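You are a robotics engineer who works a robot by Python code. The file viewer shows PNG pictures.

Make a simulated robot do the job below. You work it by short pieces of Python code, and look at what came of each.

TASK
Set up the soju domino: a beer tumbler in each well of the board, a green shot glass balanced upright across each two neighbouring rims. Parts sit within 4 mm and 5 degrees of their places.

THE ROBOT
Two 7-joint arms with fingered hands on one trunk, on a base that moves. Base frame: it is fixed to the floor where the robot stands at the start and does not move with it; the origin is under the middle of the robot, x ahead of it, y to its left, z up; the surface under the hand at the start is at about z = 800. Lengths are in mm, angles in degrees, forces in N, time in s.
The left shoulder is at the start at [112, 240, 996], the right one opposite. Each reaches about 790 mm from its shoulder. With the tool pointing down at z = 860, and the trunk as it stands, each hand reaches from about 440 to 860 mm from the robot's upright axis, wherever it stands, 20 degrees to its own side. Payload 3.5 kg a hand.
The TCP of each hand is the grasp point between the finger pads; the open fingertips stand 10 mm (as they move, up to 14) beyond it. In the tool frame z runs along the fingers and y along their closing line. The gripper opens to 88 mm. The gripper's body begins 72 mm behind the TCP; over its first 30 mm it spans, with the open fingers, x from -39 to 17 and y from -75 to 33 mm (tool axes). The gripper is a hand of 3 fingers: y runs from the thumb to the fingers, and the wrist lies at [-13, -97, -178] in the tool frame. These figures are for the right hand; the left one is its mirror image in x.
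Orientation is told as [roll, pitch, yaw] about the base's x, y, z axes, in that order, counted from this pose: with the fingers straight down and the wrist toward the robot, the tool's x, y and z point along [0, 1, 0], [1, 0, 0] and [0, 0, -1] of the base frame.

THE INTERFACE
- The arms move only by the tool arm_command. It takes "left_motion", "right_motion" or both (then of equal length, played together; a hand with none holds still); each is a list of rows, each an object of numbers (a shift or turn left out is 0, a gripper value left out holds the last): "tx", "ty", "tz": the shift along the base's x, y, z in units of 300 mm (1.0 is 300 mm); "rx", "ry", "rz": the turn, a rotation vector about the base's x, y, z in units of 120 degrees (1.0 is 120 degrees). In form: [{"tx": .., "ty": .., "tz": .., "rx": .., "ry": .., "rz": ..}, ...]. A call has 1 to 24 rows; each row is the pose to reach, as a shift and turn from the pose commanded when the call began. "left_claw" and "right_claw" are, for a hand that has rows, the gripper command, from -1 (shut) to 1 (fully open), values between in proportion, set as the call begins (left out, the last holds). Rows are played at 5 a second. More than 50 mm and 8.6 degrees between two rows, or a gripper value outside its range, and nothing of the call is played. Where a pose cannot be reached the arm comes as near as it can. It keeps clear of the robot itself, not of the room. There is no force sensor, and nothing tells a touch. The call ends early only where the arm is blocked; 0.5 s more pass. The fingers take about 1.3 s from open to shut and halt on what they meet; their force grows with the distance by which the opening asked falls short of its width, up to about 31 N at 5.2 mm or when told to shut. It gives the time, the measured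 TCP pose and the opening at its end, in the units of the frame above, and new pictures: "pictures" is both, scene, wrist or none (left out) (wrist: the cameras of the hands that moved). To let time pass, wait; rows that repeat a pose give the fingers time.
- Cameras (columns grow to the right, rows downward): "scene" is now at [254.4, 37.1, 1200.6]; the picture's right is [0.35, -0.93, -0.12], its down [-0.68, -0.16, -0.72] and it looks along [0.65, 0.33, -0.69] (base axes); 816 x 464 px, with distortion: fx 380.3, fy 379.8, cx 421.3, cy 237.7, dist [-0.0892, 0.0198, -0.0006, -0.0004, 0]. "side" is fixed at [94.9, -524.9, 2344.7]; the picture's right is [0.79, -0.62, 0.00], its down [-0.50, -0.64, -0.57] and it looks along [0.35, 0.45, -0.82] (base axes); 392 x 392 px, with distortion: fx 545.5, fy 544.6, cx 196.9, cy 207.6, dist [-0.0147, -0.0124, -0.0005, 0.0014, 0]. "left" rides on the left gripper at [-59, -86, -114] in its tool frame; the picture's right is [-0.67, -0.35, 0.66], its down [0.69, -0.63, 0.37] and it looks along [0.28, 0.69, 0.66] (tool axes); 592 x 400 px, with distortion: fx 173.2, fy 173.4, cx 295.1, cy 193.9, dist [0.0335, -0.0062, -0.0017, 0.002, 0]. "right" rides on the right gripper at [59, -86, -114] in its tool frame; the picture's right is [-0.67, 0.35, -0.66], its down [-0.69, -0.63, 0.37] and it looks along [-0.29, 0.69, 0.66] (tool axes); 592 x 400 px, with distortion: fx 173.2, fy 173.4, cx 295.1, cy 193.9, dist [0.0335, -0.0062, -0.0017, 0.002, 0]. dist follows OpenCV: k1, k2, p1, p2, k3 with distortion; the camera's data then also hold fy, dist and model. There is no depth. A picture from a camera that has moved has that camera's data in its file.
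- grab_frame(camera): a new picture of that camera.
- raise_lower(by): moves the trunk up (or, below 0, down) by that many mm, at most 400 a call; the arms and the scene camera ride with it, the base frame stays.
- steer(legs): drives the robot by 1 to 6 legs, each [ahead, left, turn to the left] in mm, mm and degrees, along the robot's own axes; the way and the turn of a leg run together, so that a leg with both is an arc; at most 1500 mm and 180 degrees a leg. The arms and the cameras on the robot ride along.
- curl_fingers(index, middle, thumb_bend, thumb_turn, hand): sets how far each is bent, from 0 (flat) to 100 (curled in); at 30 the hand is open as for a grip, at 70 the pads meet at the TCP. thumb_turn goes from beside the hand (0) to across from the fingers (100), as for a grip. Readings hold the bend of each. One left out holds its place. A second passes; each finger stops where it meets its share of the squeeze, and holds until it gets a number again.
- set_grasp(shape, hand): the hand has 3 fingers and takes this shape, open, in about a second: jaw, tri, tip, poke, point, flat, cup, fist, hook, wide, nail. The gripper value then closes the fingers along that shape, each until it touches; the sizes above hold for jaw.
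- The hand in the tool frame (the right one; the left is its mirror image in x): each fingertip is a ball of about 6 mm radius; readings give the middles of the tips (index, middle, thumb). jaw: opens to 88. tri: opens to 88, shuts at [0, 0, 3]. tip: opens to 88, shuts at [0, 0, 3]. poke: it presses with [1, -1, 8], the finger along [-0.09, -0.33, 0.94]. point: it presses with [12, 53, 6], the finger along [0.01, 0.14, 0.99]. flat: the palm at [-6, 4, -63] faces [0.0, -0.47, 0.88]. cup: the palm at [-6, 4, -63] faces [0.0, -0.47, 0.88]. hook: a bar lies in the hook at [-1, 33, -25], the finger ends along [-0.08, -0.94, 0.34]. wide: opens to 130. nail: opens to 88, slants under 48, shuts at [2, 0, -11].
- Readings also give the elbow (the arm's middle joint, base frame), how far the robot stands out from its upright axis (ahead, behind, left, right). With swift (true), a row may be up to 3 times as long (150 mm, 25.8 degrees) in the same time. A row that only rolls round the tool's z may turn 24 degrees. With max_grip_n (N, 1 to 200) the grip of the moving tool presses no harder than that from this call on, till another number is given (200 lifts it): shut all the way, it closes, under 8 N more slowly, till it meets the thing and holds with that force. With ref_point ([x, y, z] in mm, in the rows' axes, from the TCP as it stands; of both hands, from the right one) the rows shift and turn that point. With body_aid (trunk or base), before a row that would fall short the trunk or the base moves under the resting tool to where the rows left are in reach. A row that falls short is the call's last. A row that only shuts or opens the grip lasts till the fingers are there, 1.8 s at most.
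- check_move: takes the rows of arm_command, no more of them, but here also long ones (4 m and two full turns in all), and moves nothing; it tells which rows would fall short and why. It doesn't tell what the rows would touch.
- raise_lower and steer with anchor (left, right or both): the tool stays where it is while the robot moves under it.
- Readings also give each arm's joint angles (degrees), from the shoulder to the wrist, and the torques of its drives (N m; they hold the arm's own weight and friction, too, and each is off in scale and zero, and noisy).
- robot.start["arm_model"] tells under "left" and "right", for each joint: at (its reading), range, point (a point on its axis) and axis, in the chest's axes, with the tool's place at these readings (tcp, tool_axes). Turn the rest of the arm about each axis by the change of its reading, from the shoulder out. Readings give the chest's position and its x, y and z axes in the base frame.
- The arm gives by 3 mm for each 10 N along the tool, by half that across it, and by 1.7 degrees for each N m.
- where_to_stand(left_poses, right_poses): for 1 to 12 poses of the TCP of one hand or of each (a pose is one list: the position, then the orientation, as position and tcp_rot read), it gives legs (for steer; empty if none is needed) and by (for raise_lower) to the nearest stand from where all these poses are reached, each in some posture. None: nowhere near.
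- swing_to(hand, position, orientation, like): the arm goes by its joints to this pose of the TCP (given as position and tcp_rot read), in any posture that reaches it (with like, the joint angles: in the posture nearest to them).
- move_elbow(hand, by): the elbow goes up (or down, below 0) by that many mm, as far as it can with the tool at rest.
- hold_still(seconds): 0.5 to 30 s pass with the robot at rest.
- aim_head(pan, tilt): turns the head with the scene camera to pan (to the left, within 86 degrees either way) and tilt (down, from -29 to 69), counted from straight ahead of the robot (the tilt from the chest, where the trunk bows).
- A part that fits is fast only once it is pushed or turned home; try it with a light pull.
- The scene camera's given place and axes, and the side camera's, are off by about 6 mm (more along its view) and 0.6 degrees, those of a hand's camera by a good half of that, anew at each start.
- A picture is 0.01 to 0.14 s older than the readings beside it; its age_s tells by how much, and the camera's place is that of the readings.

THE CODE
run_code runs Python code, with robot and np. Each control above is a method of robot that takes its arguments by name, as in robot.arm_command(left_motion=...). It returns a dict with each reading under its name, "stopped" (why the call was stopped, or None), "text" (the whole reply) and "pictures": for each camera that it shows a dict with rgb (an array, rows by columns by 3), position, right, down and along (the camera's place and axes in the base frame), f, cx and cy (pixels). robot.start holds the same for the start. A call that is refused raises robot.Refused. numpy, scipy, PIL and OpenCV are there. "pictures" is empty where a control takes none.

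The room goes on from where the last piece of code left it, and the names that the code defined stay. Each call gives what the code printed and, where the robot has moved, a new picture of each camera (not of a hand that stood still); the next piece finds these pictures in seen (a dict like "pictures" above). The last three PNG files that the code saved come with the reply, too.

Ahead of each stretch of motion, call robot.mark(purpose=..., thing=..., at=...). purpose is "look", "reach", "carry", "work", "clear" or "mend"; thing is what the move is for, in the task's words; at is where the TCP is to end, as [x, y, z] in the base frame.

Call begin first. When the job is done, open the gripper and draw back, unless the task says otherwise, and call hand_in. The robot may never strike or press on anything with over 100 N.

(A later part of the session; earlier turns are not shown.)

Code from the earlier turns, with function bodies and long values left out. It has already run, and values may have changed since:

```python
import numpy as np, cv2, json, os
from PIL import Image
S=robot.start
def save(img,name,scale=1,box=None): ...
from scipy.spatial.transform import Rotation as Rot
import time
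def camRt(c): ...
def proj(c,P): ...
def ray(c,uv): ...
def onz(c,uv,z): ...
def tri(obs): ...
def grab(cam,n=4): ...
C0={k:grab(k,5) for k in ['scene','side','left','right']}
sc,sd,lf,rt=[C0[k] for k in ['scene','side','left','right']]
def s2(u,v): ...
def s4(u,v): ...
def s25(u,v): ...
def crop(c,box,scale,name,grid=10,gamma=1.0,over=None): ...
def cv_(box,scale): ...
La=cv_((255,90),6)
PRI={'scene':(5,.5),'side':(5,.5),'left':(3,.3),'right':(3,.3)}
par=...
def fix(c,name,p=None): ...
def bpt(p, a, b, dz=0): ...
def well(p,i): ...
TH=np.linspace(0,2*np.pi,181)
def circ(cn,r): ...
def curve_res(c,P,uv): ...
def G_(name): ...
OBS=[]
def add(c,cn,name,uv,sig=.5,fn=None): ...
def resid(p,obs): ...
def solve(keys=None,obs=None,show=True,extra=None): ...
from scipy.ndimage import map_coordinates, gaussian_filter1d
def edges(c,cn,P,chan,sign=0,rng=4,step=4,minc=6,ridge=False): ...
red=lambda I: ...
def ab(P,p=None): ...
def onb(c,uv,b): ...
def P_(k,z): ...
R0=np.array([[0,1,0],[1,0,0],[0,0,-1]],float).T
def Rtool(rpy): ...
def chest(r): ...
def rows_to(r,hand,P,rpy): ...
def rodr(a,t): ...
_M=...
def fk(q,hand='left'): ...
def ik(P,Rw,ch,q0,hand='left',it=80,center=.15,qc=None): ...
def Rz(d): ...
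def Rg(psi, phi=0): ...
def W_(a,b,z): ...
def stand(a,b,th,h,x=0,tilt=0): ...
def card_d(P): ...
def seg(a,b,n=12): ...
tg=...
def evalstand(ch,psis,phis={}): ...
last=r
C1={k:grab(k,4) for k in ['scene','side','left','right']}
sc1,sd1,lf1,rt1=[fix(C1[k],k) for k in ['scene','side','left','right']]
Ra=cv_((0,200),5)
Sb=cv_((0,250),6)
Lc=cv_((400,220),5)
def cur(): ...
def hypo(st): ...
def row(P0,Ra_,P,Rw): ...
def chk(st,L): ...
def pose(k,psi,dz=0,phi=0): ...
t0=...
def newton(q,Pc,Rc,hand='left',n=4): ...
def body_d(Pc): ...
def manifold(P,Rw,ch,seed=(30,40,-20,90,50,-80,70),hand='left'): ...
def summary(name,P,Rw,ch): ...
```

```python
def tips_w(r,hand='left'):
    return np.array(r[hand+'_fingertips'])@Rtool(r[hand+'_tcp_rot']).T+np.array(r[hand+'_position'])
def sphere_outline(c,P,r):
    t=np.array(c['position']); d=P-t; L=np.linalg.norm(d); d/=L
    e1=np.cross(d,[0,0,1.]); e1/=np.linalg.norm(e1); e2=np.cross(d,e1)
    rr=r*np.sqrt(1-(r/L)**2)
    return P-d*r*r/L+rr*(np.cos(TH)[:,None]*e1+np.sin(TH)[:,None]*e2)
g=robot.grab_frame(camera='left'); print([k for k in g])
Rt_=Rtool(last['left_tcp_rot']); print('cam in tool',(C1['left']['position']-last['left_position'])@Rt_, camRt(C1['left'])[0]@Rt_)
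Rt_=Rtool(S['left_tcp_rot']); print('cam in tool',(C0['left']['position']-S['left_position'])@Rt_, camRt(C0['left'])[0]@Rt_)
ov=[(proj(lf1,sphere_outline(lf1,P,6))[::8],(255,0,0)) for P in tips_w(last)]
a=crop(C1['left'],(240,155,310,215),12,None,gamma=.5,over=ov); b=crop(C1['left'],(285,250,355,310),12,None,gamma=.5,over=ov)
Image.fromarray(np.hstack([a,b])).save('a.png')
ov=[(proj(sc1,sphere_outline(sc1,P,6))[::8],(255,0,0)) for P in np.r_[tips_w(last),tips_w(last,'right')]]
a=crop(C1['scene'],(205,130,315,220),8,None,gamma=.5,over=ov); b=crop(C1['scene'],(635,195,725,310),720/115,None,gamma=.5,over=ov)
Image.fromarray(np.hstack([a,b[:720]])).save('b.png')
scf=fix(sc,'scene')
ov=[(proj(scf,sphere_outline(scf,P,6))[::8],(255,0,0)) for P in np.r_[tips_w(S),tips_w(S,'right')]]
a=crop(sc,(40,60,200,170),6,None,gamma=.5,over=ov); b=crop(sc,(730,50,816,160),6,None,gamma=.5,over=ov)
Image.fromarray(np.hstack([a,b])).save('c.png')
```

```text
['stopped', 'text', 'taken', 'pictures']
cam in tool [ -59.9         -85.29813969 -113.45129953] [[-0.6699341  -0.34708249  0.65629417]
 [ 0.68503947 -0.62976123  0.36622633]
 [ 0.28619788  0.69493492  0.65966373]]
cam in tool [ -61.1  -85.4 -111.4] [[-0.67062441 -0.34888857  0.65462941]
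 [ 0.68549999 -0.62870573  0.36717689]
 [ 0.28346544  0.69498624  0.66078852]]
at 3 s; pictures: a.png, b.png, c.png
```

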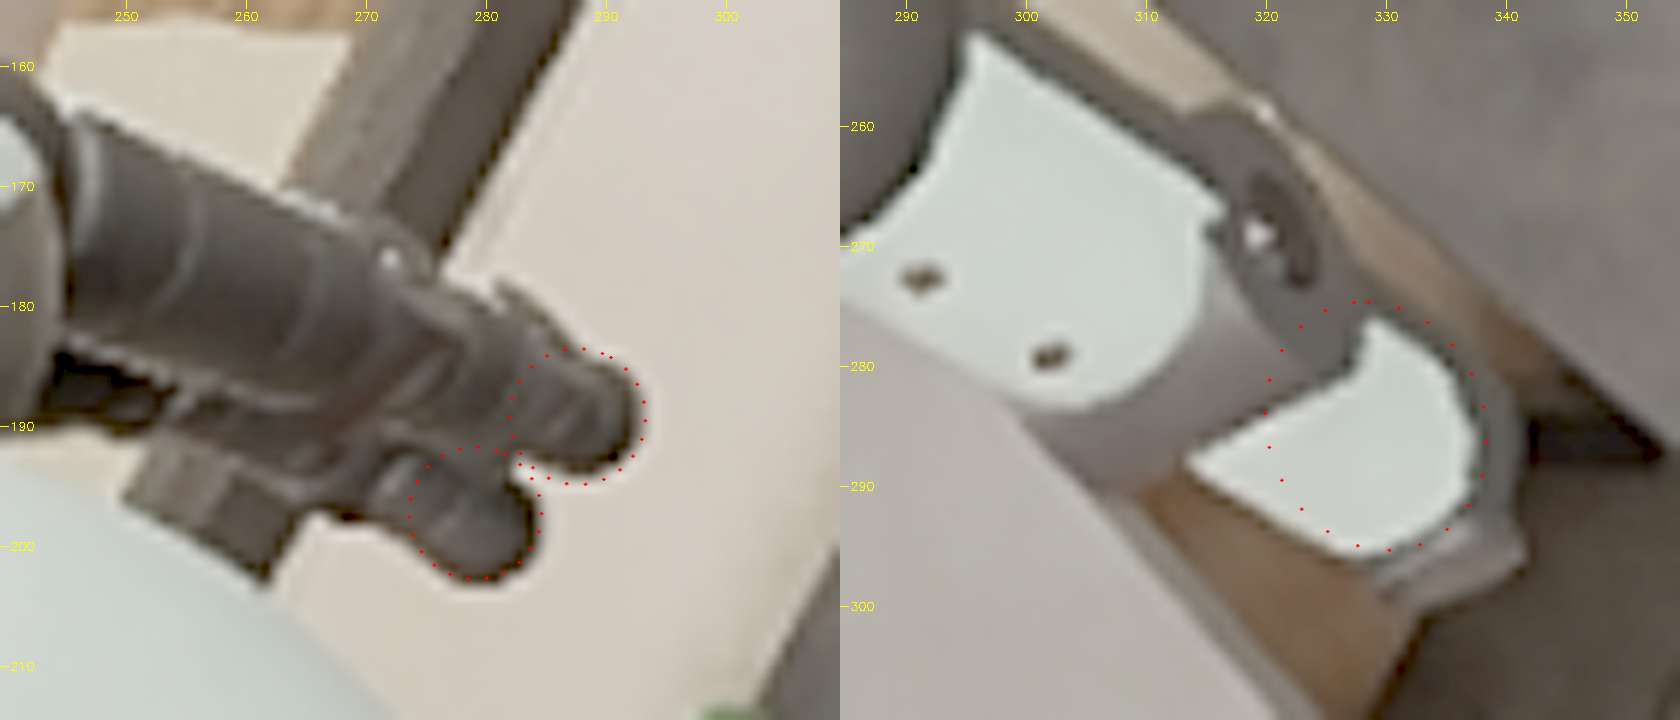

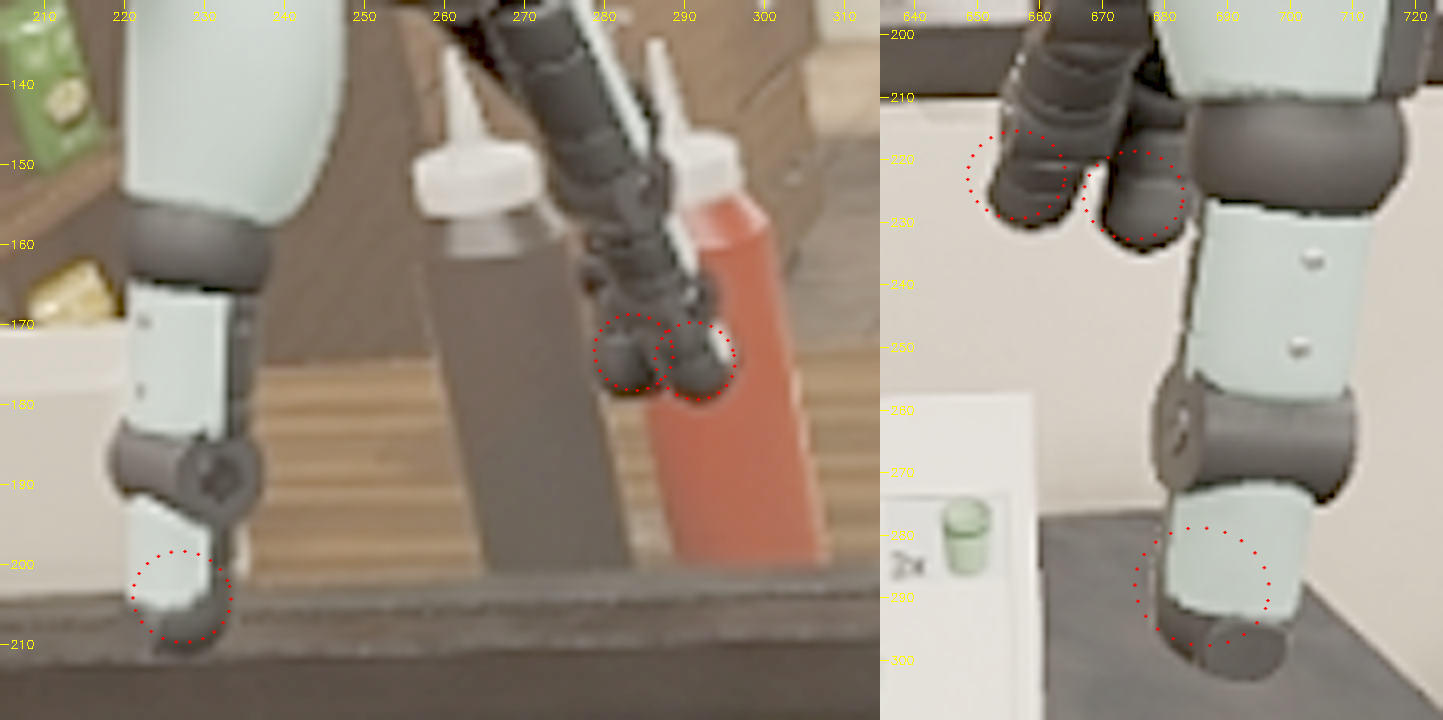

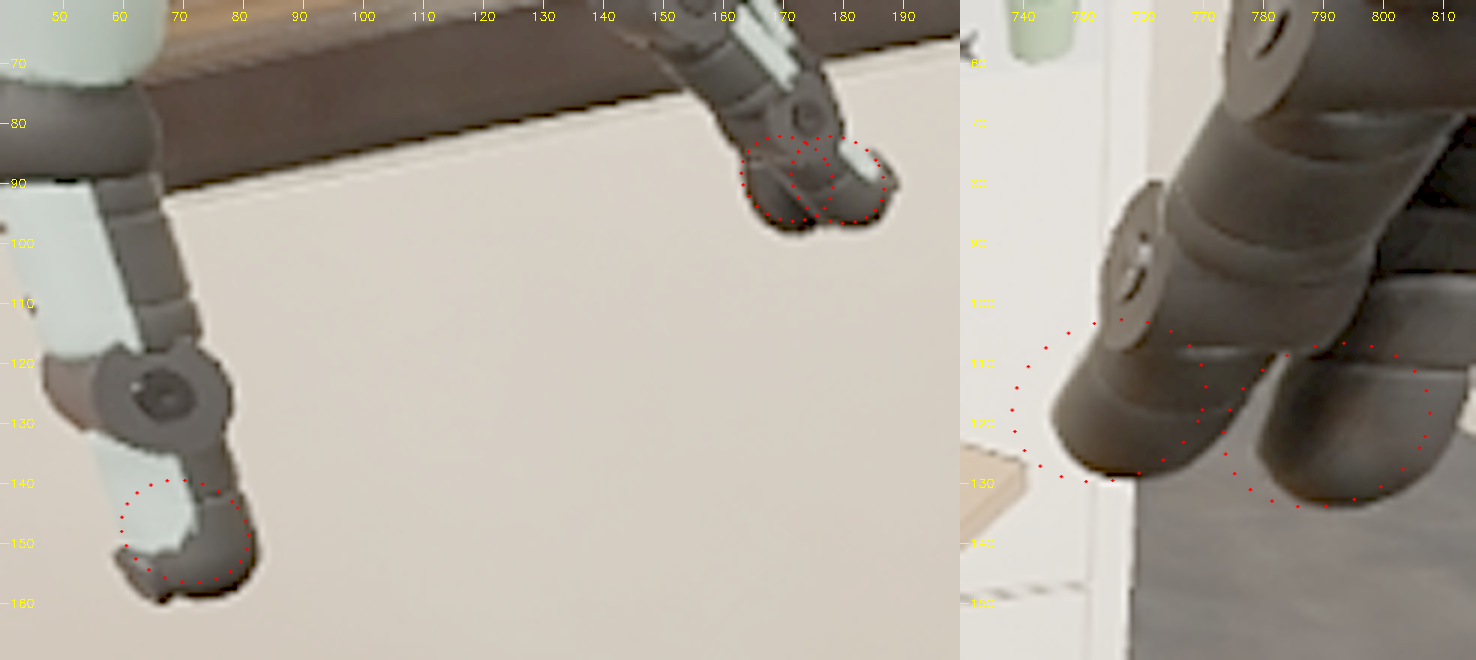

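```python
ch=chest(last)
Ph=np.array([par['T1x'],par['T1y'],990.]); Rh=Rg(-20)
M=manifold(Ph,Rh,ch)
for m in M[::3]:
    if m['mg']>0: print(m['q'].round().astype(int),round(m['mg']),m['j'],m['el'].round(),round(m['body']))
print('W1')
for m in manifold(*pose('W1',-20),ch)[::3]:
    if m['mg']>0: print(m['q'].round().astype(int),round(m['mg']),m['j'],m['el'].round(),round(m['body']))
```

```text
[  79  -18   98  125    7 -119  -41] 5 2 [-138. -144. 1125.] 41
[  71  -18   90  125   14 -125  -31] 5 2 [-150. -152. 1094.] 37
[  63  -18   81  125   22 -131  -21] 5 2 [-166. -159. 1064.] 33
[  56  -16   72  125   30 -136  -11] 7 2 [-186. -167. 1038.] 30
[  49  -14   64  125   38 -140   -1] 9 2 [-210. -174. 1014.] 28
[  42  -10   56  124   47 -144   10] 13 2 [-239. -181.  992.] 28
[  35   -5   49  124   56 -146   21] 18 2 [-275. -187.  973.] 33
[  28    2   41  124   63 -145   31] 19 6 [-319. -194.  958.] 43
[  22   11   33  123   70 -141   40] 21 4 [-374. -199.  952.] 61
[  17   21   25  123   74 -132   46] 21 4 [-433. -203.  960.] 85
[  12   33   19  123   76 -122   51] 21 4 [-489. -203.  981.] 111
[   9   44   13  123   76 -111   55] 21 4 [-538. -201. 1015.] 135
[  7  56   7 122  77 -99  58] 22 4 [-577. -197. 1058.] 156
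[  6  67   0 122  76 -87  62] 22 4 [-604. -190. 1108.] 170
[  7  78  -7 122  75 -76  65] 22 4 [-618. -182. 1160.] 179
[ 11  88 -17 123  73 -66  69] 21 4 [-620. -174. 1207.] 182
[ 19  94 -29 123  71 -59  72] 21 4 [-616. -168. 1241.] 181
[ 30  98 -42 124  69 -54  74] 20 4 [-611. -164. 1263.] 180
[ 41 100 -55 124  67 -51  76] 20 4 [-607. -161. 1277.] 178
[ 53 101 -69 125  65 -49  77] 19 4 [-603. -158. 1288.] 177
[ 64 102 -82 125  64 -47  78] 19 4 [-600. -156. 1297.] 176
[ 76 102 -95 125  62 -45  80] 19 4 [-596. -154. 1305.] 175
[  88  101 -108  125   60  -44   81] 19 4 [-591. -152. 1313.] 174
[ 100  100 -122  124   58  -42   83] 20 4 [-586. -149. 1322.] 173
[ 111   99 -135  124   55  -39   86] 12 3 [-579. -146. 1334.] 171
W1
[  13  -20   -3  115   10 -105   34] 3 2 [-239. -318.  948.] -46
[  14  -11   -9  115   17 -110   45] 12 2 [-274. -292.  937.] -17
[  16   -2  -15  116   25 -114   57] 21 2 [-309. -262.  935.] 12
[  19    8  -21  116   33 -116   68] 28 4 [-342. -229.  940.] 38
[  23   17  -27  116   40 -117   79] 28 4 [-373. -192.  956.] 63
[  28   26  -35  116   47 -115   89] 28 4 [-398. -154.  982.] 88
[  35   35  -44  117   52 -112   99] 27 4 [-416. -118. 1017.] 108
[  43   42  -54  117   55 -107  107] 27 4 [-425.  -86. 1058.] 124
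[  52   47  -65  117   57 -101  114] 27 4 [-425.  -60. 1101.] 134
[ 62  50 -77 118  58 -95 120] 26 4 [-417.  -41. 1144.] 139
[ 72  51 -89 118  58 -89 126] 26 4 [-402.  -29. 1185.] 139
[  83   50 -101  118   58  -82  132] 26 4 [-382.  -22. 1224.] 135
[  92   48 -112  117   57  -75  138] 27 4 [-356.  -21. 1262.] 129
[ 101   43 -123  117   55  -68  145] 24 3 [-324.  -27. 1297.] 120
[ 109   37 -133  117   52  -60  153] 14 3 [-288.  -40. 1327.] 103
[ 116   30 -142  116   48  -53  162] 5 3 [-249.  -59. 1350.] 77
at 3 s; pictures: none, as the robot has not moved
```

```python
def rpy_of(Rw): return [float(a) for a in Rot.from_matrix(Rw@R0.T).as_euler('xyz',degrees=True)]
def fl(v): return [float(a) for a in v]
def brief(r,hand='left'):
    print('t',r['t'],'stopped',r['stopped'],'|',r[hand+'_position'],r[hand+'_tcp_rot'],'w',r[hand+'_gripper_width'],'q',r[hand+'_joint angles'],'elbow',ab(r[hand+'_elbow'])[0],'chest',r['chest position'],'tips',r[hand+'_fingertips'])
robot.mark(purpose='reach',thing='beer tumbler',at=fl(Ph))
r=robot.swing_to(hand='left',position=fl(Ph),orientation=rpy_of(Rh),like=[6,67,0,122,76,-87,62])
brief(r); print(r['text'][:200])
CMD={'left':(Ph.copy(),Rh.copy())}
r=robot.aim_head(pan=24,tilt=50); last=r; brief(r)
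C2={k:grab(k,4) for k in ['scene','left']}; r2=r
Rt_=Rtool(last['left_tcp_rot']); print('cam in tool',(C2['left']['position']-last['left_position'])@Rt_, camRt(C2['left'])[0]@Rt_)
print('cam in cmd tool',(C2['left']['position']-Ph)@Rh)
```

```text
t 5.8 stopped None | [420.2, 385.3, 990.7] [-0.1, 0.0, 3.6] w 87.7 q [5.2, 67.7, 1.3, 123.4, 76.4, -88.1, 62.5] elbow [-605.8 -194.  1107.7] chest [-8.0, 1.4, 1224.5] tips [[-5.2, 48.7, 2.1], [8.7, 50.5, 2.7], [0.1, -50.1, 1.3]]
t: 5.8
left_position: [420.2, 385.3, 990.7]
left_tcp_rot: [-0.1, 0.0, 3.6]
left_gripper_width: 87.7
left_shape: jaw
left_bend: [30.0, 30.0, 30.0, 97.0]
left_fingertips: [[-5.2, 48.7, 2.1], [8.7, 50.5,
t 7.0 stopped None | [420.2, 385.4, 990.7] [-0.2, 0.1, 3.7] w 87.7 q [5.2, 67.7, 1.3, 123.3, 76.4, -88.0, 62.5] elbow [-605.8 -194.  1107.7] chest [-8.0, 1.4, 1224.4] tips [[-5.2, 48.7, 2.1], [8.7, 50.5, 2.7], [0.1, -50.1, 1.3]]
cam in tool [ -60.84378247  -86.57752691 -112.23736441] [[-0.66805434 -0.34968784  0.65682708]
 [ 0.68722619 -0.62843686  0.36439989]
 [ 0.28534814  0.6948277   0.66014461]]
cam in cmd tool [ -60.42058497  -85.63349073 -113.3       ]
at 7 s; pictures: scene, left, side
```

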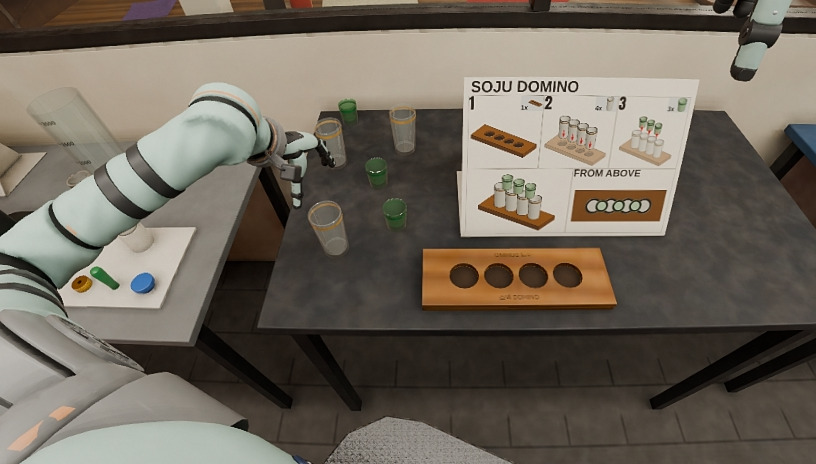

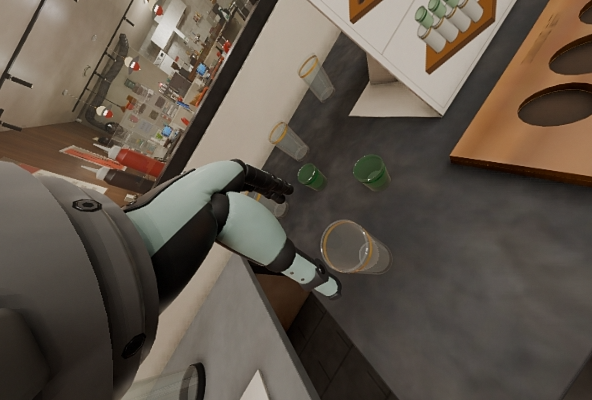

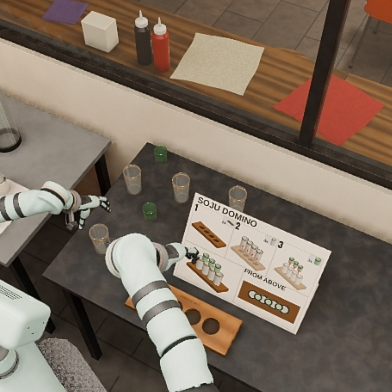

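```python
class Log(dict):
    def __getitem__(s,k): s.used.add(k); return dict.__getitem__(s,k)
PRIOR={}
for k,(sp,sr) in PRI.items():
    for i in range(6): PRIOR[f'{k}{i}']=(0,sp if i<3 else sr)
def rv(v): return cv2.Rodrigues(np.radians(np.array(v,float)))[0]
def pert(c,e):
    R,t=c['_R'],c['position']; d=dict(c); d['position']=t+e[:3]@R; d['_R']=rv(e[3:]).T@R; return d
_camRt=camRt
def camRt(c): return (c['_R'],np.asarray(c['position'],float)) if '_R' in c else _camRt(c)
CT_t=np.array([-60.6,-85.8,-112.4]); CT_R=_camRt(dict(right=[-.6695,-.3486,.6559],down=[.6859,-.629,.3659],along=[.285,.6949,.6602],position=[0,0,0]))[0]
VIEWS={}
def view(name,c,cn,r=None,sig=(.6,.1)):
    c=dict(c); c['_R']=_camRt(c)[0]; c['position']=np.array(c['position'],float)
    if cn=='left' and r is not None:
        Rt_=Rtool(r['left_tcp_rot']); pa=np.array(r['left_position'])+Rt_@CT_t; Rb_=CT_R@Rt_.T
        c['position']=(c['position']+pa)/2; U,_,Vt=np.linalg.svd(c['_R']+Rb_); c['_R']=U@Vt
        c['Rtool']=c['_R'].T@CT_R; c['Ptool']=c['position']-c['Rtool']@CT_t; c['tips']=np.array(r['left_fingertips'])
    c['cn']=cn; c['name']=name; VIEWS[name]=c
    for i in range(6):
        par.setdefault(f'v{name}_{i}',0.); PRIOR[f'v{name}_{i}']=(0,sig[0] if i<3 else sig[1])
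    return c
def vcam(name,p=None,mount=True):
    p=par if p is None else p; c=VIEWS[name]
    e=np.array([p[f'v{name}_{i}'] for i in range(6)])
    if mount: e=e+np.array([p[f"{c['cn']}{i}"] for i in range(6)])
    return pert(c,e)
def vtool(name,p=None):
    c=vcam(name,p,False); R=c['_R'].T@CT_R; return c['position']-R@CT_t,R
def toolcam(p=None):
    p=par if p is None else p
    c=dict(VIEWS['L0']); c['position']=CT_t; c['_R']=CT_R
    return pert(c,np.array([p[f'left{i}'] for i in range(6)]))
def ores(o,p):
    c=toolcam(p) if o['v']=='tool' else vcam(o['v'],p)
    P=o['fn'](p,c) if o.get('wc') else o['fn'](p)
    r=(proj(c,P)-o['uv']).ravel() if len(P)<4 else curve_res(c,P,o['uv'])
    return r/o['sig']
OB=[]
def addo(v,name,uv,sig=.5,fn=None,wc=False):
    global OB
    OB[:]=[o for o in OB if not(o['v']==v and o['name']==name)]
    if len(uv): OB.append(dict(v=v,name=name,uv=np.atleast_2d(uv),sig=sig,fn=fn or G_(name),wc=wc))
COV={}
def gn(obs=None,free=None,iters=4,show=None):
    obs=OB if obs is None else obs
    deps=[]
    for o in obs:
        L=Log(par); L.used=set(); ores(o,L); deps.append([k for k in L.used if free is None or free(k)])
    keys=sorted(set(sum(deps,[]))); ix={k:i for i,k in enumerate(keys)}; n=len(keys)
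    for it in range(iters):
        Hh=np.eye(n)*1e-4; g=np.zeros(n); cost=0; N=0
        for o,d in zip(obs,deps):
            if not d: continue
            r=ores(o,par); J=np.zeros((len(r),len(d)))
            for j,k in enumerate(d):
                v=par[k]; par[k]=v+1e-3; J[:,j]=(ores(o,par)-r)/1e-3; par[k]=v
            w=1/np.sqrt(1+r*r/2); I=[ix[k] for k in d]
            Hh[np.ix_(I,I)]+=J.T@(J*w[:,None]); g[I]+=J.T@(w*r); cost+=(w*r*r).sum(); N+=len(r)
        for k in keys:
            if k in PRIOR: m,s=PRIOR[k]; Hh[ix[k],ix[k]]+=1/s**2; g[ix[k]]+=(par[k]-m)/s**2
        dx=-np.linalg.solve(Hh,g)
        for k,d_ in zip(keys,dx): par[k]+=d_
        if abs(dx).max()<.03: break
    sg=np.sqrt(np.diag(np.linalg.inv(Hh))); COV.update(zip(keys,sg))
    if show: print('cost',round(cost),N,'; '.join(f'{k} {par[k]:.2f}±{COV[k]:.1f}' for k in keys if show(k)))
def rms(vs):
    print(' | '.join(f"{o['v']} {o['name']} {len(o['uv'])} {np.sqrt((ores(o,par)**2).mean())*o['sig']:.2f}" for o in OB if o['v'] in vs))
def edges2(v,P,chan,sign=0,rng=3,step=6,minc=6,ridge=False,mask=None,cam=None):
    c=VIEWS[v]; cc=cam or vcam(v); q=proj(cc,P); out=[]; I=chan(c['rgb'].astype(float))
    front=((P-cc['position'])@cc['_R'][2])>0.35*np.linalg.norm(P-cc['position'],axis=1)
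    for i in range(1,len(q)-1,step):
        if not front[i] or (mask is not None and not mask[i]): continue
        t=q[i+1]-q[i-1]; t/=np.linalg.norm(t); n=np.array([-t[1],t[0]])
        s=np.arange(-rng-3,rng+3.01,.1); S_=q[i]+s[:,None]*n
        if S_.min()<1 or S_[:,0].max()>I.shape[1]-2 or S_[:,1].max()>I.shape[0]-2: continue
        val=map_coordinates(I,[S_[:,1],S_[:,0]],order=1)
        if ridge: g=gaussian_filter1d(val,7)-gaussian_filter1d(val,30)
        else:
            g=gaussian_filter1d(val,6,order=1)*10; g=abs(g) if sign==0 else g*sign
        j=g[30:-30].argmax()+30
        if g[j]>minc and 30<j<len(g)-31: out.append(S_[j])
    return np.array(out)
gold=lambda I:I[...,0]-I[...,2]
view('S0',sc,'scene'); view('D0',sd,'side',sig=(.1,.01)); view('L0',lf,'left',S); view('R0',rt,'right')
view('S1',C1['scene'],'scene'); view('L1',C1['left'],'left',r1 if 'r1' in globals() else dict(left_position=[421.6,362.8,1302.5],left_tcp_rot=[0,.1,0],left_fingertips=S['left_fingertips'])); view('R1',C1['right'],'right')
view('S2',C2['scene'],'scene'); view('L2',C2['left'],'left',r2)
for o in OBS:
    if o['name']=='EN.bot': continue
    addo({'scene':'S0','side':'D0','left':'L0','right':'R0'}[o['cn']],o['name'],o['uv'],o['sig'])
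# fingertip balls, seen by the left camera (tool frame) and by the head camera
par['rtip']=5.8; PRIOR['rtip']=(5.9,.3)
F1=cv_((240,155),12); tp=np.array(S['left_fingertips'])
addo('tool','index',F1([610,365,632,390,639,420,628,452,605,472,578,477,550,470]),.4,lambda p,c:sphere_outline(c,tp[0],p['rtip']),True)
addo('tool','middle',F1([525,485,537,520,530,555,505,578,478,585,450,579,425,563]),.4,lambda p,c:sphere_outline(c,tp[1],p['rtip']),True)
def auto(v,names,rng=3):
    for n in names:
        P=G_(n)(par)
        if n.endswith('band'): e=edges2(v,P,gold,ridge=True,rng=rng,step=9,minc=3); sig=.6
        else: e=edges2(v,P,red,rng=rng,step=9 if n[0]=='W' else 4); sig=.6
        addo(v,n,e if len(e)>3 else [],sig)
WB=['W1.top','W2.top','W3.top','W4.top','EF.top','EN.top','EL.top','ER.top']
for it,rng in enumerate([3,1.5]):
    auto('L1',WB+['T1.band','T2.band','T3.band','T4.band'],rng); auto('R1',WB+['T2.band','T3.band'],rng)
    auto('S1',['EF.top','T1.band','T2.band','T3.band'],rng); auto('S2',WB+['T1.band','T3.band'],rng)
    auto('L2',['W1.top','W2.top','EF.top','EL.top','T1.band','T3.band','T4.band'],rng)
    t0=time.time(); gn(show=(lambda k:k[0] not in 'vc') if it else None); print(time.time()-t0)
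rms(['L1','R1','S1','S2','L2','tool'])
def overlay(v,names,step=4):
    c=vcam(v); return [(proj(c,G_(n)(par))[::step],(255,0,0)) for n in names]+[(o['uv'],(0,255,255)) for o in OB if o['v']==v]
crop(VIEWS['L2'],(255,40,420,300),6,'a.png',gamma=.7,over=overlay('L2',['T1.rim','T1.base','T3.rim','T3.base','T4.rim','T4.base','G1.rim','G1.base','G2.rim','G2.base']))
```

```text
3.9183313846588135
cost 202 1359 G1x 524.99±1.5; G1y 303.81±0.9; G2x 619.28±1.6; G2y 397.05±1.1; G3x 797.26±2.2; G3y 580.90±1.8; H 110.26±0.8; L 340.20±0.8; Rb 24.07±0.5; Rt 29.13±0.2; T1x 422.03±1.3; T1y 387.52±0.8; T2x 640.59±1.7; T2y 525.09±1.1; T3x 749.81±1.7; T3y 393.54±1.1; T4x 863.51±2.0; T4y 233.88±1.3; W 120.11±0.3; bx 487.34±1.5; by 40.25±0.9; byaw 23.48±0.1; bz 823.79±1.5; dw 9.14±0.5; h 55.70±0.8; hb 100.76±0.7; left0 -1.44±0.4; left1 0.64±0.5; left2 2.42±1.7; left3 0.22±0.1; left4 0.21±0.1; left5 -0.00±0.1; pitch 63.01±0.1; rb 29.41±0.1; rbo 19.30±0.7; right0 0.94±1.5; right1 -2.88±1.4; right2 -0.20±1.6; right3 0.03±0.1; right4 0.06±0.2; right5 0.13±0.1; rt 22.93±0.2; rtip 5.76±0.2; rw 26.55±0.1; scene0 0.46±1.2; scene1 2.32±1.1; scene2 0.25±1.6; scene3 0.31±0.1; scene4 -0.35±0.1; scene5 -0.28±0.1; side0 -1.53±4.2; side1 0.86±4.1; side2 -1.44±3.1; side3 0.09±0.1; side4 0.17±0.1; side5 -0.08±0.2; zt 799.02±1.8
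3.8363094329833984
tool index 7 0.43 | tool middle 7 0.34 | L1 W1.top 20 0.18 | L1 W2.top 20 0.12 | L1 W3.top 20 0.15 | L1 W4.top 20 0.10 | L1 EF.top 10 0.08 | L1 EN.top 9 0.21 | L1 EL.top 10 0.09 | L1 ER.top 9 0.12 | L1 T1.band 18 0.60 | L1 T2.band 20 0.26 | L1 T3.band 20 0.32 | L1 T4.band 20 0.26 | R1 W1.top 20 0.30 | R1 W2.top 20 0.32 | R1 W3.top 20 0.27 | R1 W4.top 20 0.26 | R1 EF.top 10 0.33 | R1 EN.top 10 0.25 | R1 EL.top 10 0.20 | R1 ER.top 10 0.23 | R1 T2.band 20 0.14 | R1 T3.band 20 0.20 | S1 EF.top 10 0.11 | S1 T1.band 20 0.18 | S1 T2.band 19 0.19 | S1 T3.band 20 0.15 | S2 W1.top 20 0.15 | S2 W2.top 20 0.11 | S2 W3.top 20 0.12 | S2 W4.top 20 0.10 | S2 EF.top 10 0.13 | S2 EN.top 10 0.15 | S2 EL.top 10 0.15 | S2 ER.top 10 0.13 | S2 T1.band 20 0.17 | S2 T3.band 20 0.18 | L2 W1.top 15 0.42 | L2 W2.top 10 0.14 | L2 EF.top 7 0.15 | L2 EL.top 8 0.18 | L2 T1.band 18 0.22 | L2 T3.band 20 0.16 | L2 T4.band 19 0.25
at 7 s; pictures: a.png
```

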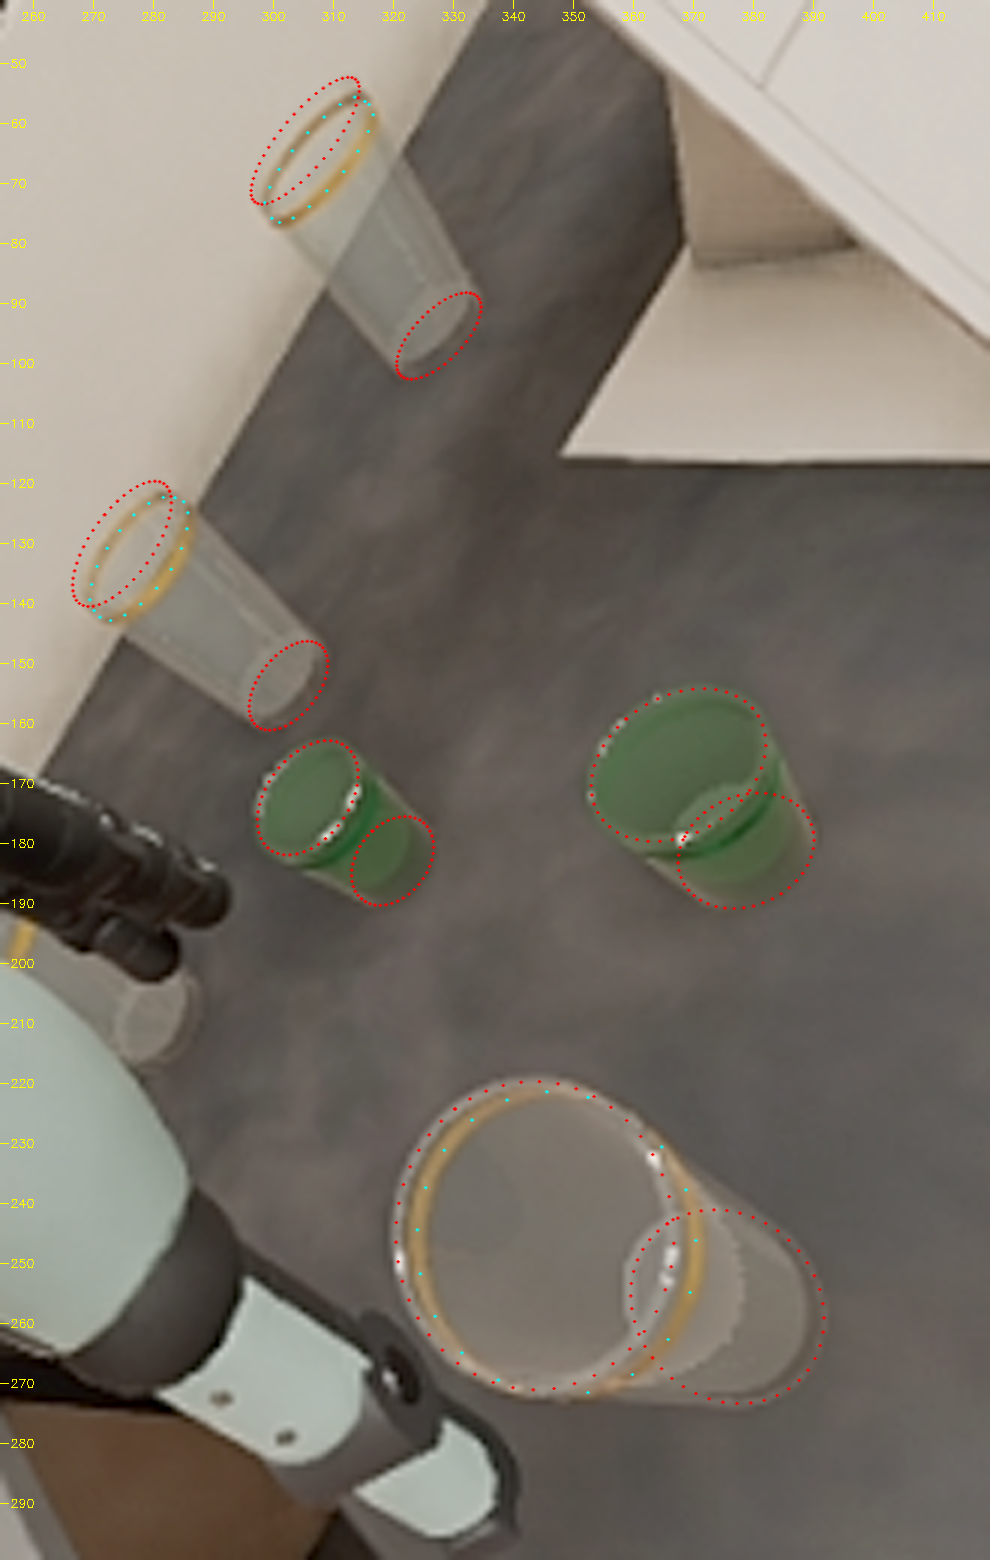

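```python
crop(VIEWS['L2'],(440,40,592,200),7,'a.png',gamma=.55,over=overlay('L2',['EL.bot','W1.bot','W2.bot'],6))
crop(VIEWS['S0'],(372,320,540,425),9,'b.png',gamma=.55,over=overlay('S0',['EN.bot','W1.bot','W2.bot'],6))
ims=[]
for v,box,rr in [('S0',(150,70,200,110),S),('S1',(265,150,315,190),dict(left_position=[421.6,362.8,1302.5],left_tcp_rot=[0,.1,0],left_fingertips=S['left_fingertips'])),('S2',(302,138,352,178),r2)]:
    c=vcam(v); ims.append(crop(VIEWS[v],box,11,None,gamma=.5,over=[(proj(c,sphere_outline(c,P,5.8))[::12],(255,0,0)) for P in tips_w(rr)]))
Image.fromarray(np.hstack(ims)).save('c.png')
```

```text
at 7 s; pictures: a.png, b.png, c.png
```

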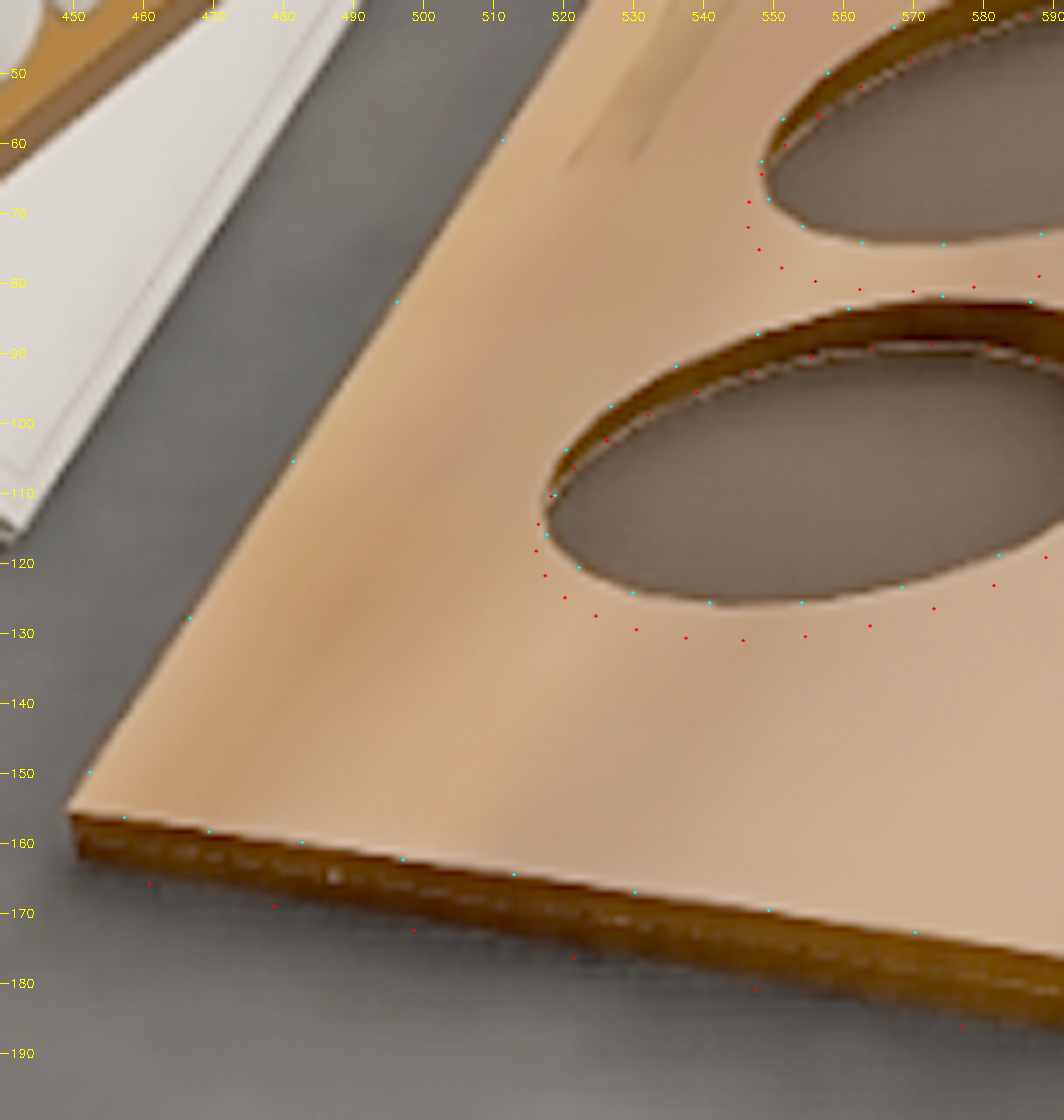

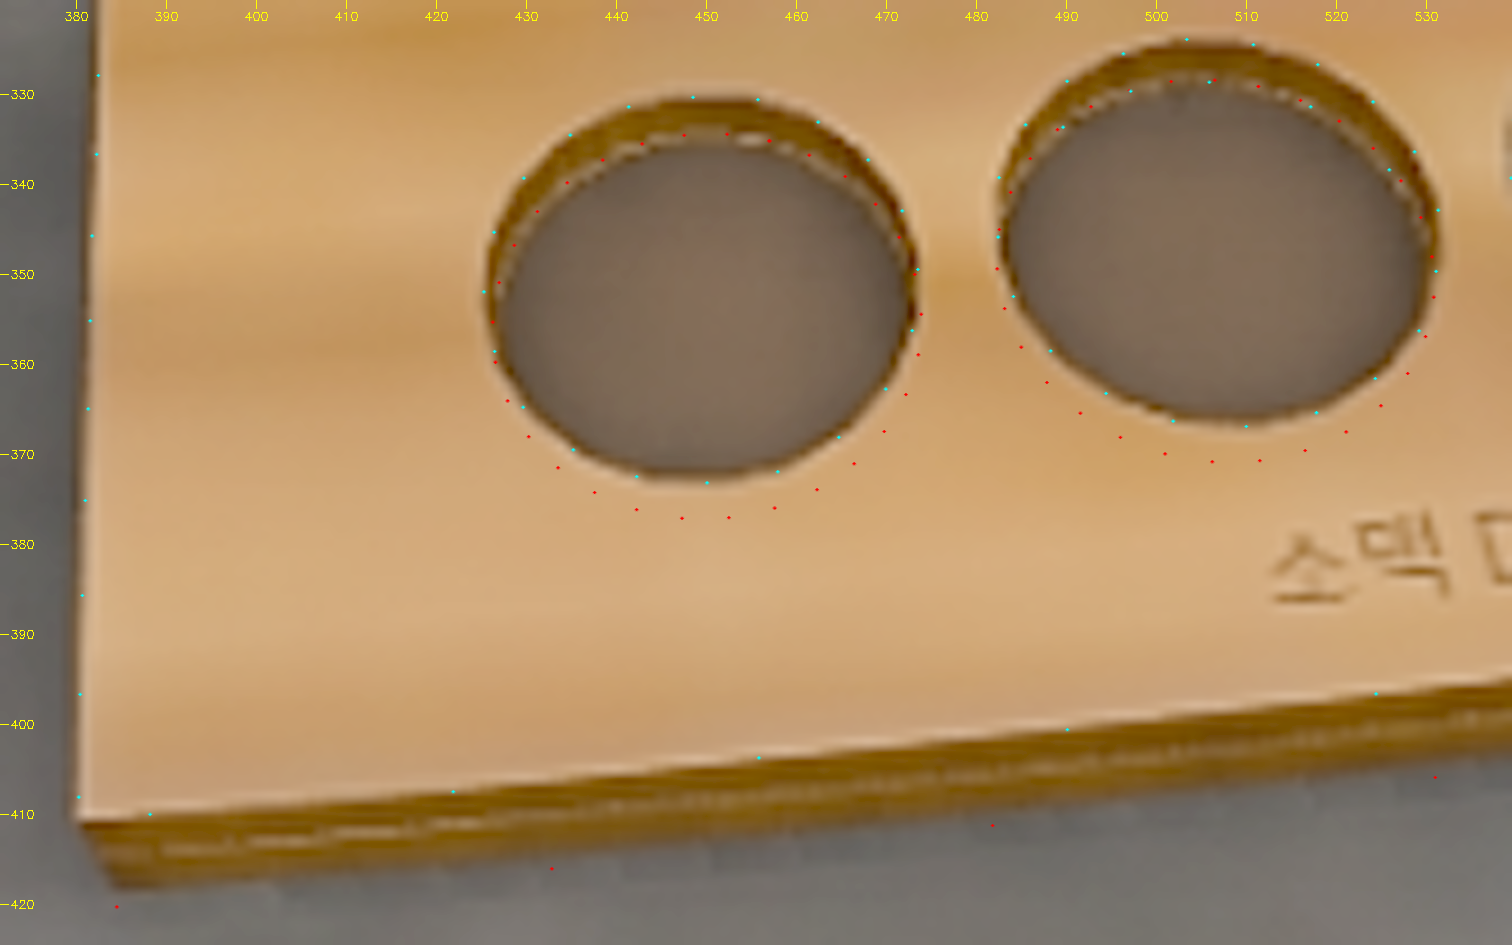

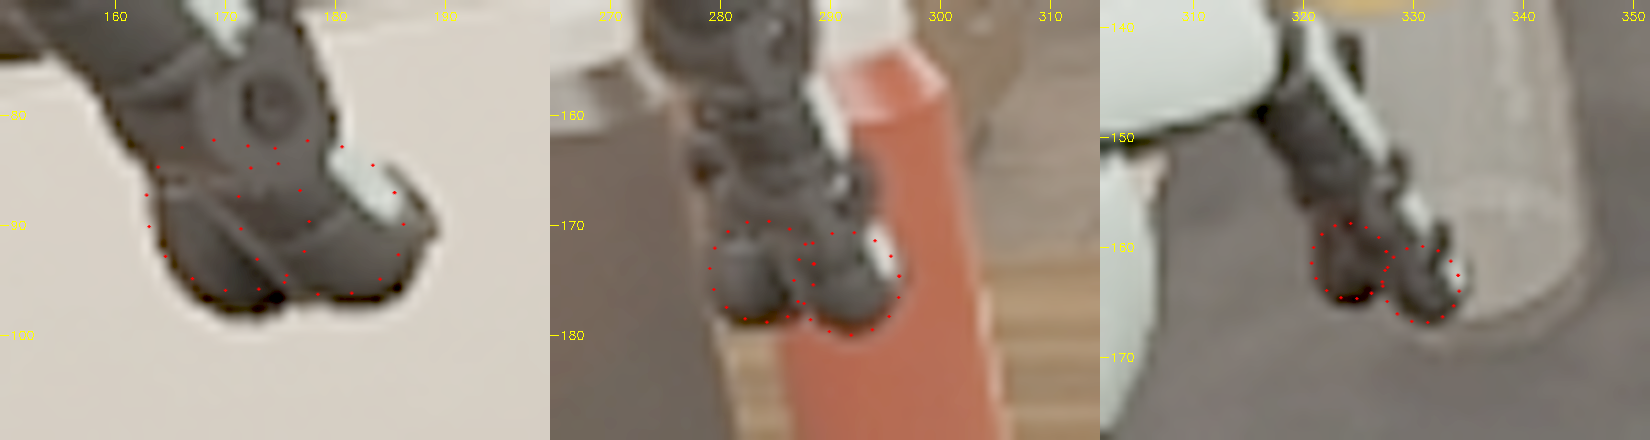

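```python
par.update(taL=-461.,taN=-96.,taF=548.,taY=0.,bth=20.)
def tedge(which):
    def f(p):
        Rr=rodr([0,0,1],np.radians(p['taY']))[:2,:2]
        e={'L':((p['taL'],-60),(p['taL'],500)),'N':((-440,p['taN']),(500,p['taN'])),'F':((-440,p['taF']),(-100,p['taF']))}[which]
        P0,P1=[np.r_[np.array([487.3,40.2])+np.array([[.3985,.9172],[-.9172,.3985]])@(Rr@np.array(a)),p['zt']] for a in e]
        return P0+np.linspace(0,1,61)[:,None]*(P1-P0)
    return f
lum=lambda I:I.mean(2)
for it,rng in enumerate([3,1.5]):
    for v,ws in [('S0','LF'),('S1','LF'),('S2','LF'),('L0','FN'),('L1','FN'),('L2','F'),('D0','LF'),('R1','F')]:
        for w in ws:
            f=tedge(w); e=edges2(v,f(par),lum,rng=rng,step=4,minc=5); addo(v,'tab'+w,e if len(e)>3 else [],.6,f)
    if it==0:
        A2=cv_((440,40),7); B2=cv_((372,320),9)
        def ebot(k):
            def f(p):
                P=G_(k+'.top')(p); P[:,2]-=p['bth']; return P
            return f
        addo('L2','ELb',A2([85,860,280,898,500,935,780,985,1050,1028]),.6,ebot('EL')); addo('S0','ENb',B2([120,890,550,853,990,808,1430,762]),.6,ebot('EN'))
        addo('L2','W1.bot',A2([607,443,750,374,870,348,935,345,1040,360]),.6)
        def tipobs(v,lv,i,uv): 
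            addo(v,f'tip{i}',uv,.5,lambda p,c:sphere_outline(c,vtool(lv,p)[0]+vtool(lv,p)[1]@VIEWS[lv]['tips'][i],p['rtip']),True)
        Ta=cv_((150,70),11); Tb=cv_((265-50,150),11); Tc=cv_((302-100,138),11)
        tipobs('S0','L0',1,Ta([160,250,180,292,215,314,250,318])); tipobs('S0','L0',0,Ta([335,310,365,311,398,300,420,270]))
        tipobs('S1','L1',1,Tb([714,280,725,312,755,325,785,320])); tipobs('S1','L1',0,Tb([818,318,850,332,882,320,901,288]))
        tipobs('S2','L2',1,Tc([1312,265,1324,293,1350,304,1375,295])); tipobs('S2','L2',0,Tc([1402,310,1428,324,1455,313]))
    gn(show=(lambda k:k[0] not in 'vcsr') if it else None)
print(' | '.join(f"{o['v']} {o['name']} {len(o['uv'])} {np.sqrt((ores(o,par)**2).mean())*o['sig']:.2f}" for o in OB if o['name'][:2] in('ta','ti') or o['name'][-1]=='b' or 'base' in o['name']))
print([ (k,round(par[k],1)) for k in ['cBLz','cBRz']])
print(tri([(vcam('L2'),cv_((255,40),6)([560,456])[0]),(vcam('L0'),La([592,370])[0]),(vcam('S2'),np.array([456.3,171]))]))
print(vtool('L2'))
```

```text
cost 261 1562 G1x 524.19±0.8; G1y 303.28±0.7; G2x 618.38±0.9; G2y 396.46±0.9; G3x 796.27±1.5; G3y 580.23±1.6; H 110.35±0.6; L 340.07±0.7; Rb 23.90±0.4; Rt 29.11±0.2; T1x 421.36±0.6; T1y 386.95±0.6; T2x 639.76±0.9; T2y 524.42±0.9; T3x 748.83±1.0; T3y 392.97±0.9; T4x 862.43±1.3; T4y 233.50±1.2; W 120.04±0.3; bth 20.45±0.6; bx 486.83±1.0; by 40.02±0.8; byaw 23.47±0.1; bz 824.76±0.8; dw 9.25±0.4; h 55.86±0.7; hb 100.90±0.6; left0 -1.29±0.4; left1 0.76±0.4; left2 1.52±0.7; left3 0.27±0.1; left4 0.19±0.1; left5 -0.02±0.1; pitch 62.99±0.1; taF 550.73±1.7; taL -465.13±0.9; taN -94.34±1.2; taY -0.06±0.1; zt 800.25±1.0
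S0 T1.base 6 0.23 | S0 G1.base 5 0.11 | S0 T2.base 5 0.28 | S0 T3.base 5 0.30 | S0 G2.base 5 0.09 | S0 G3.base 5 0.10 | L0 T1.base 4 0.44 | L0 T4.base 4 0.33 | L2 ELb 5 0.34 | S0 ENb 4 0.15 | S0 tip1 4 0.64 | S0 tip0 4 0.41 | S1 tip1 4 0.31 | S1 tip0 4 0.35 | S2 tip1 4 0.13 | S2 tip0 3 0.43 | S0 tabL 15 0.51 | S0 tabF 13 0.15 | S1 tabL 12 0.33 | S1 tabF 13 0.20 | S2 tabL 11 0.49 | S2 tabF 13 0.41 | L0 tabF 9 0.58 | L0 tabN 4 0.41 | L1 tabF 15 0.12 | L1 tabN 7 0.34 | L2 tabF 11 0.52 | D0 tabL 15 0.26 | D0 tabF 14 0.32 | R1 tabF 14 0.17
[('cBLz', np.float64(805.1)), ('cBRz', np.float64(803.9))]
(array([720.13654439, 245.44949512, 803.26063236]), [array([0.2, 0.1]), array([-0.1, -0.2]), array([-0.1,  0.1])])
(array([419.82756201, 384.93444573, 990.79433936]), array([[-0.0636023 ,  0.99797463, -0.00117829],
       [ 0.99796937,  0.06359779, -0.00352929],
       [-0.0034472 , -0.00140037, -0.99999308]]))
at 7 s; pictures: none, as the robot has not moved
```

```python
def ontoolx(v,lv,uv,x):
    P,R=vtool(lv); t,D=ray(vcam(v),uv); t=(t-P)@R; D=D@R; s=(x-t[0])/D[:,0]; return (t+D*s[:,None]).round(1)
print('index joints',ontoolx('S0','L0',[[174.2,79],[155,58.5],[113,13]],-11.5))
print('thumb IP, MCP',ontoolx('S0','L0',[[67,125.3]],-8),ontoolx('S0','L0',[[47,81]],0))
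def chk2(L,Lr=None):
    kw=dict(left_motion=[row(*CMD['left'],P,Rw) for P,Rw in L])
    if Lr: kw['right_motion']=[row(*CMD['right'],P,Rw) for P,Rw in Lr]
    return robot.check_move(**kw)['text']
CMD['right']=(np.array([402.,-48.7,1311.5]),Rtool([0,0,0]))
T1=np.array([par['T1x'],par['T1y'],0]); w1=well(par,1)*[1,1,0]; Z=lambda z:np.array([0,0,z])
L=[(T1+Z(900),Rh),(T1+Z(970),Rh),(w1+Z(970),Rh),(w1+Z(915),Rh),(w1+Z(1000),Rh)]
print(chk2(L))
for P,y in [((330,-330,1150),0),((330,-330,1150),30),((300,-350,1100),30),((300,-330,1200),20)]:
    print(P,y,robot.check_move(right_motion=[row(*CMD['right'],np.array(P),Rtool([0,0,y]))])['text'][:200])
# would the far stand work from this posture?
```

```text
index joints [[-11.5  45.1 -10.3]
 [-11.5  38.2 -30. ]
 [-11.5  25.7 -67. ]]
thumb IP, MCP [[ -8.  -45.  -15.9]] [[  0.  -34.7 -42.6]]
every row is in reach
left fingertips at the last pose, as now bent (base frame): [[498.0, 125.0, 998.0], [499.0, 139.0, 997.0], [399.0, 124.0, 999.0]]
(330, -330, 1150) 0 every row is in reach
right fingertips at the last pose, as now bent (base frame): [[378.0, -326.0, 1150.0], [379.0, -340.0, 1149.0], [279.0, -331.0, 1151.0]]
(330, -330, 1150) 30 right hand would fall short: row 1 (row 1: joint 7 at its end (1 is at the shoulder); short by 58.0 mm and 5.0 degrees; another posture of the arm reaches the last pose; with body_aid the robot looks 
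(300, -350, 1100) 30 right hand would fall short: row 1 (row 1: joint 4, 7 at its end (1 is at the shoulder); short by 72.0 mm and 6.0 degrees; another posture of the arm reaches the last pose; with body_aid the robot loo
(300, -330, 1200) 20 right hand would fall short: row 1 (row 1: joint 7 at its end (1 is at the shoulder); short by 35.0 mm and 2.0 degrees; another posture of the arm reaches the last pose; with body_aid the robot looks
at 7 s; pictures: scene, side
```

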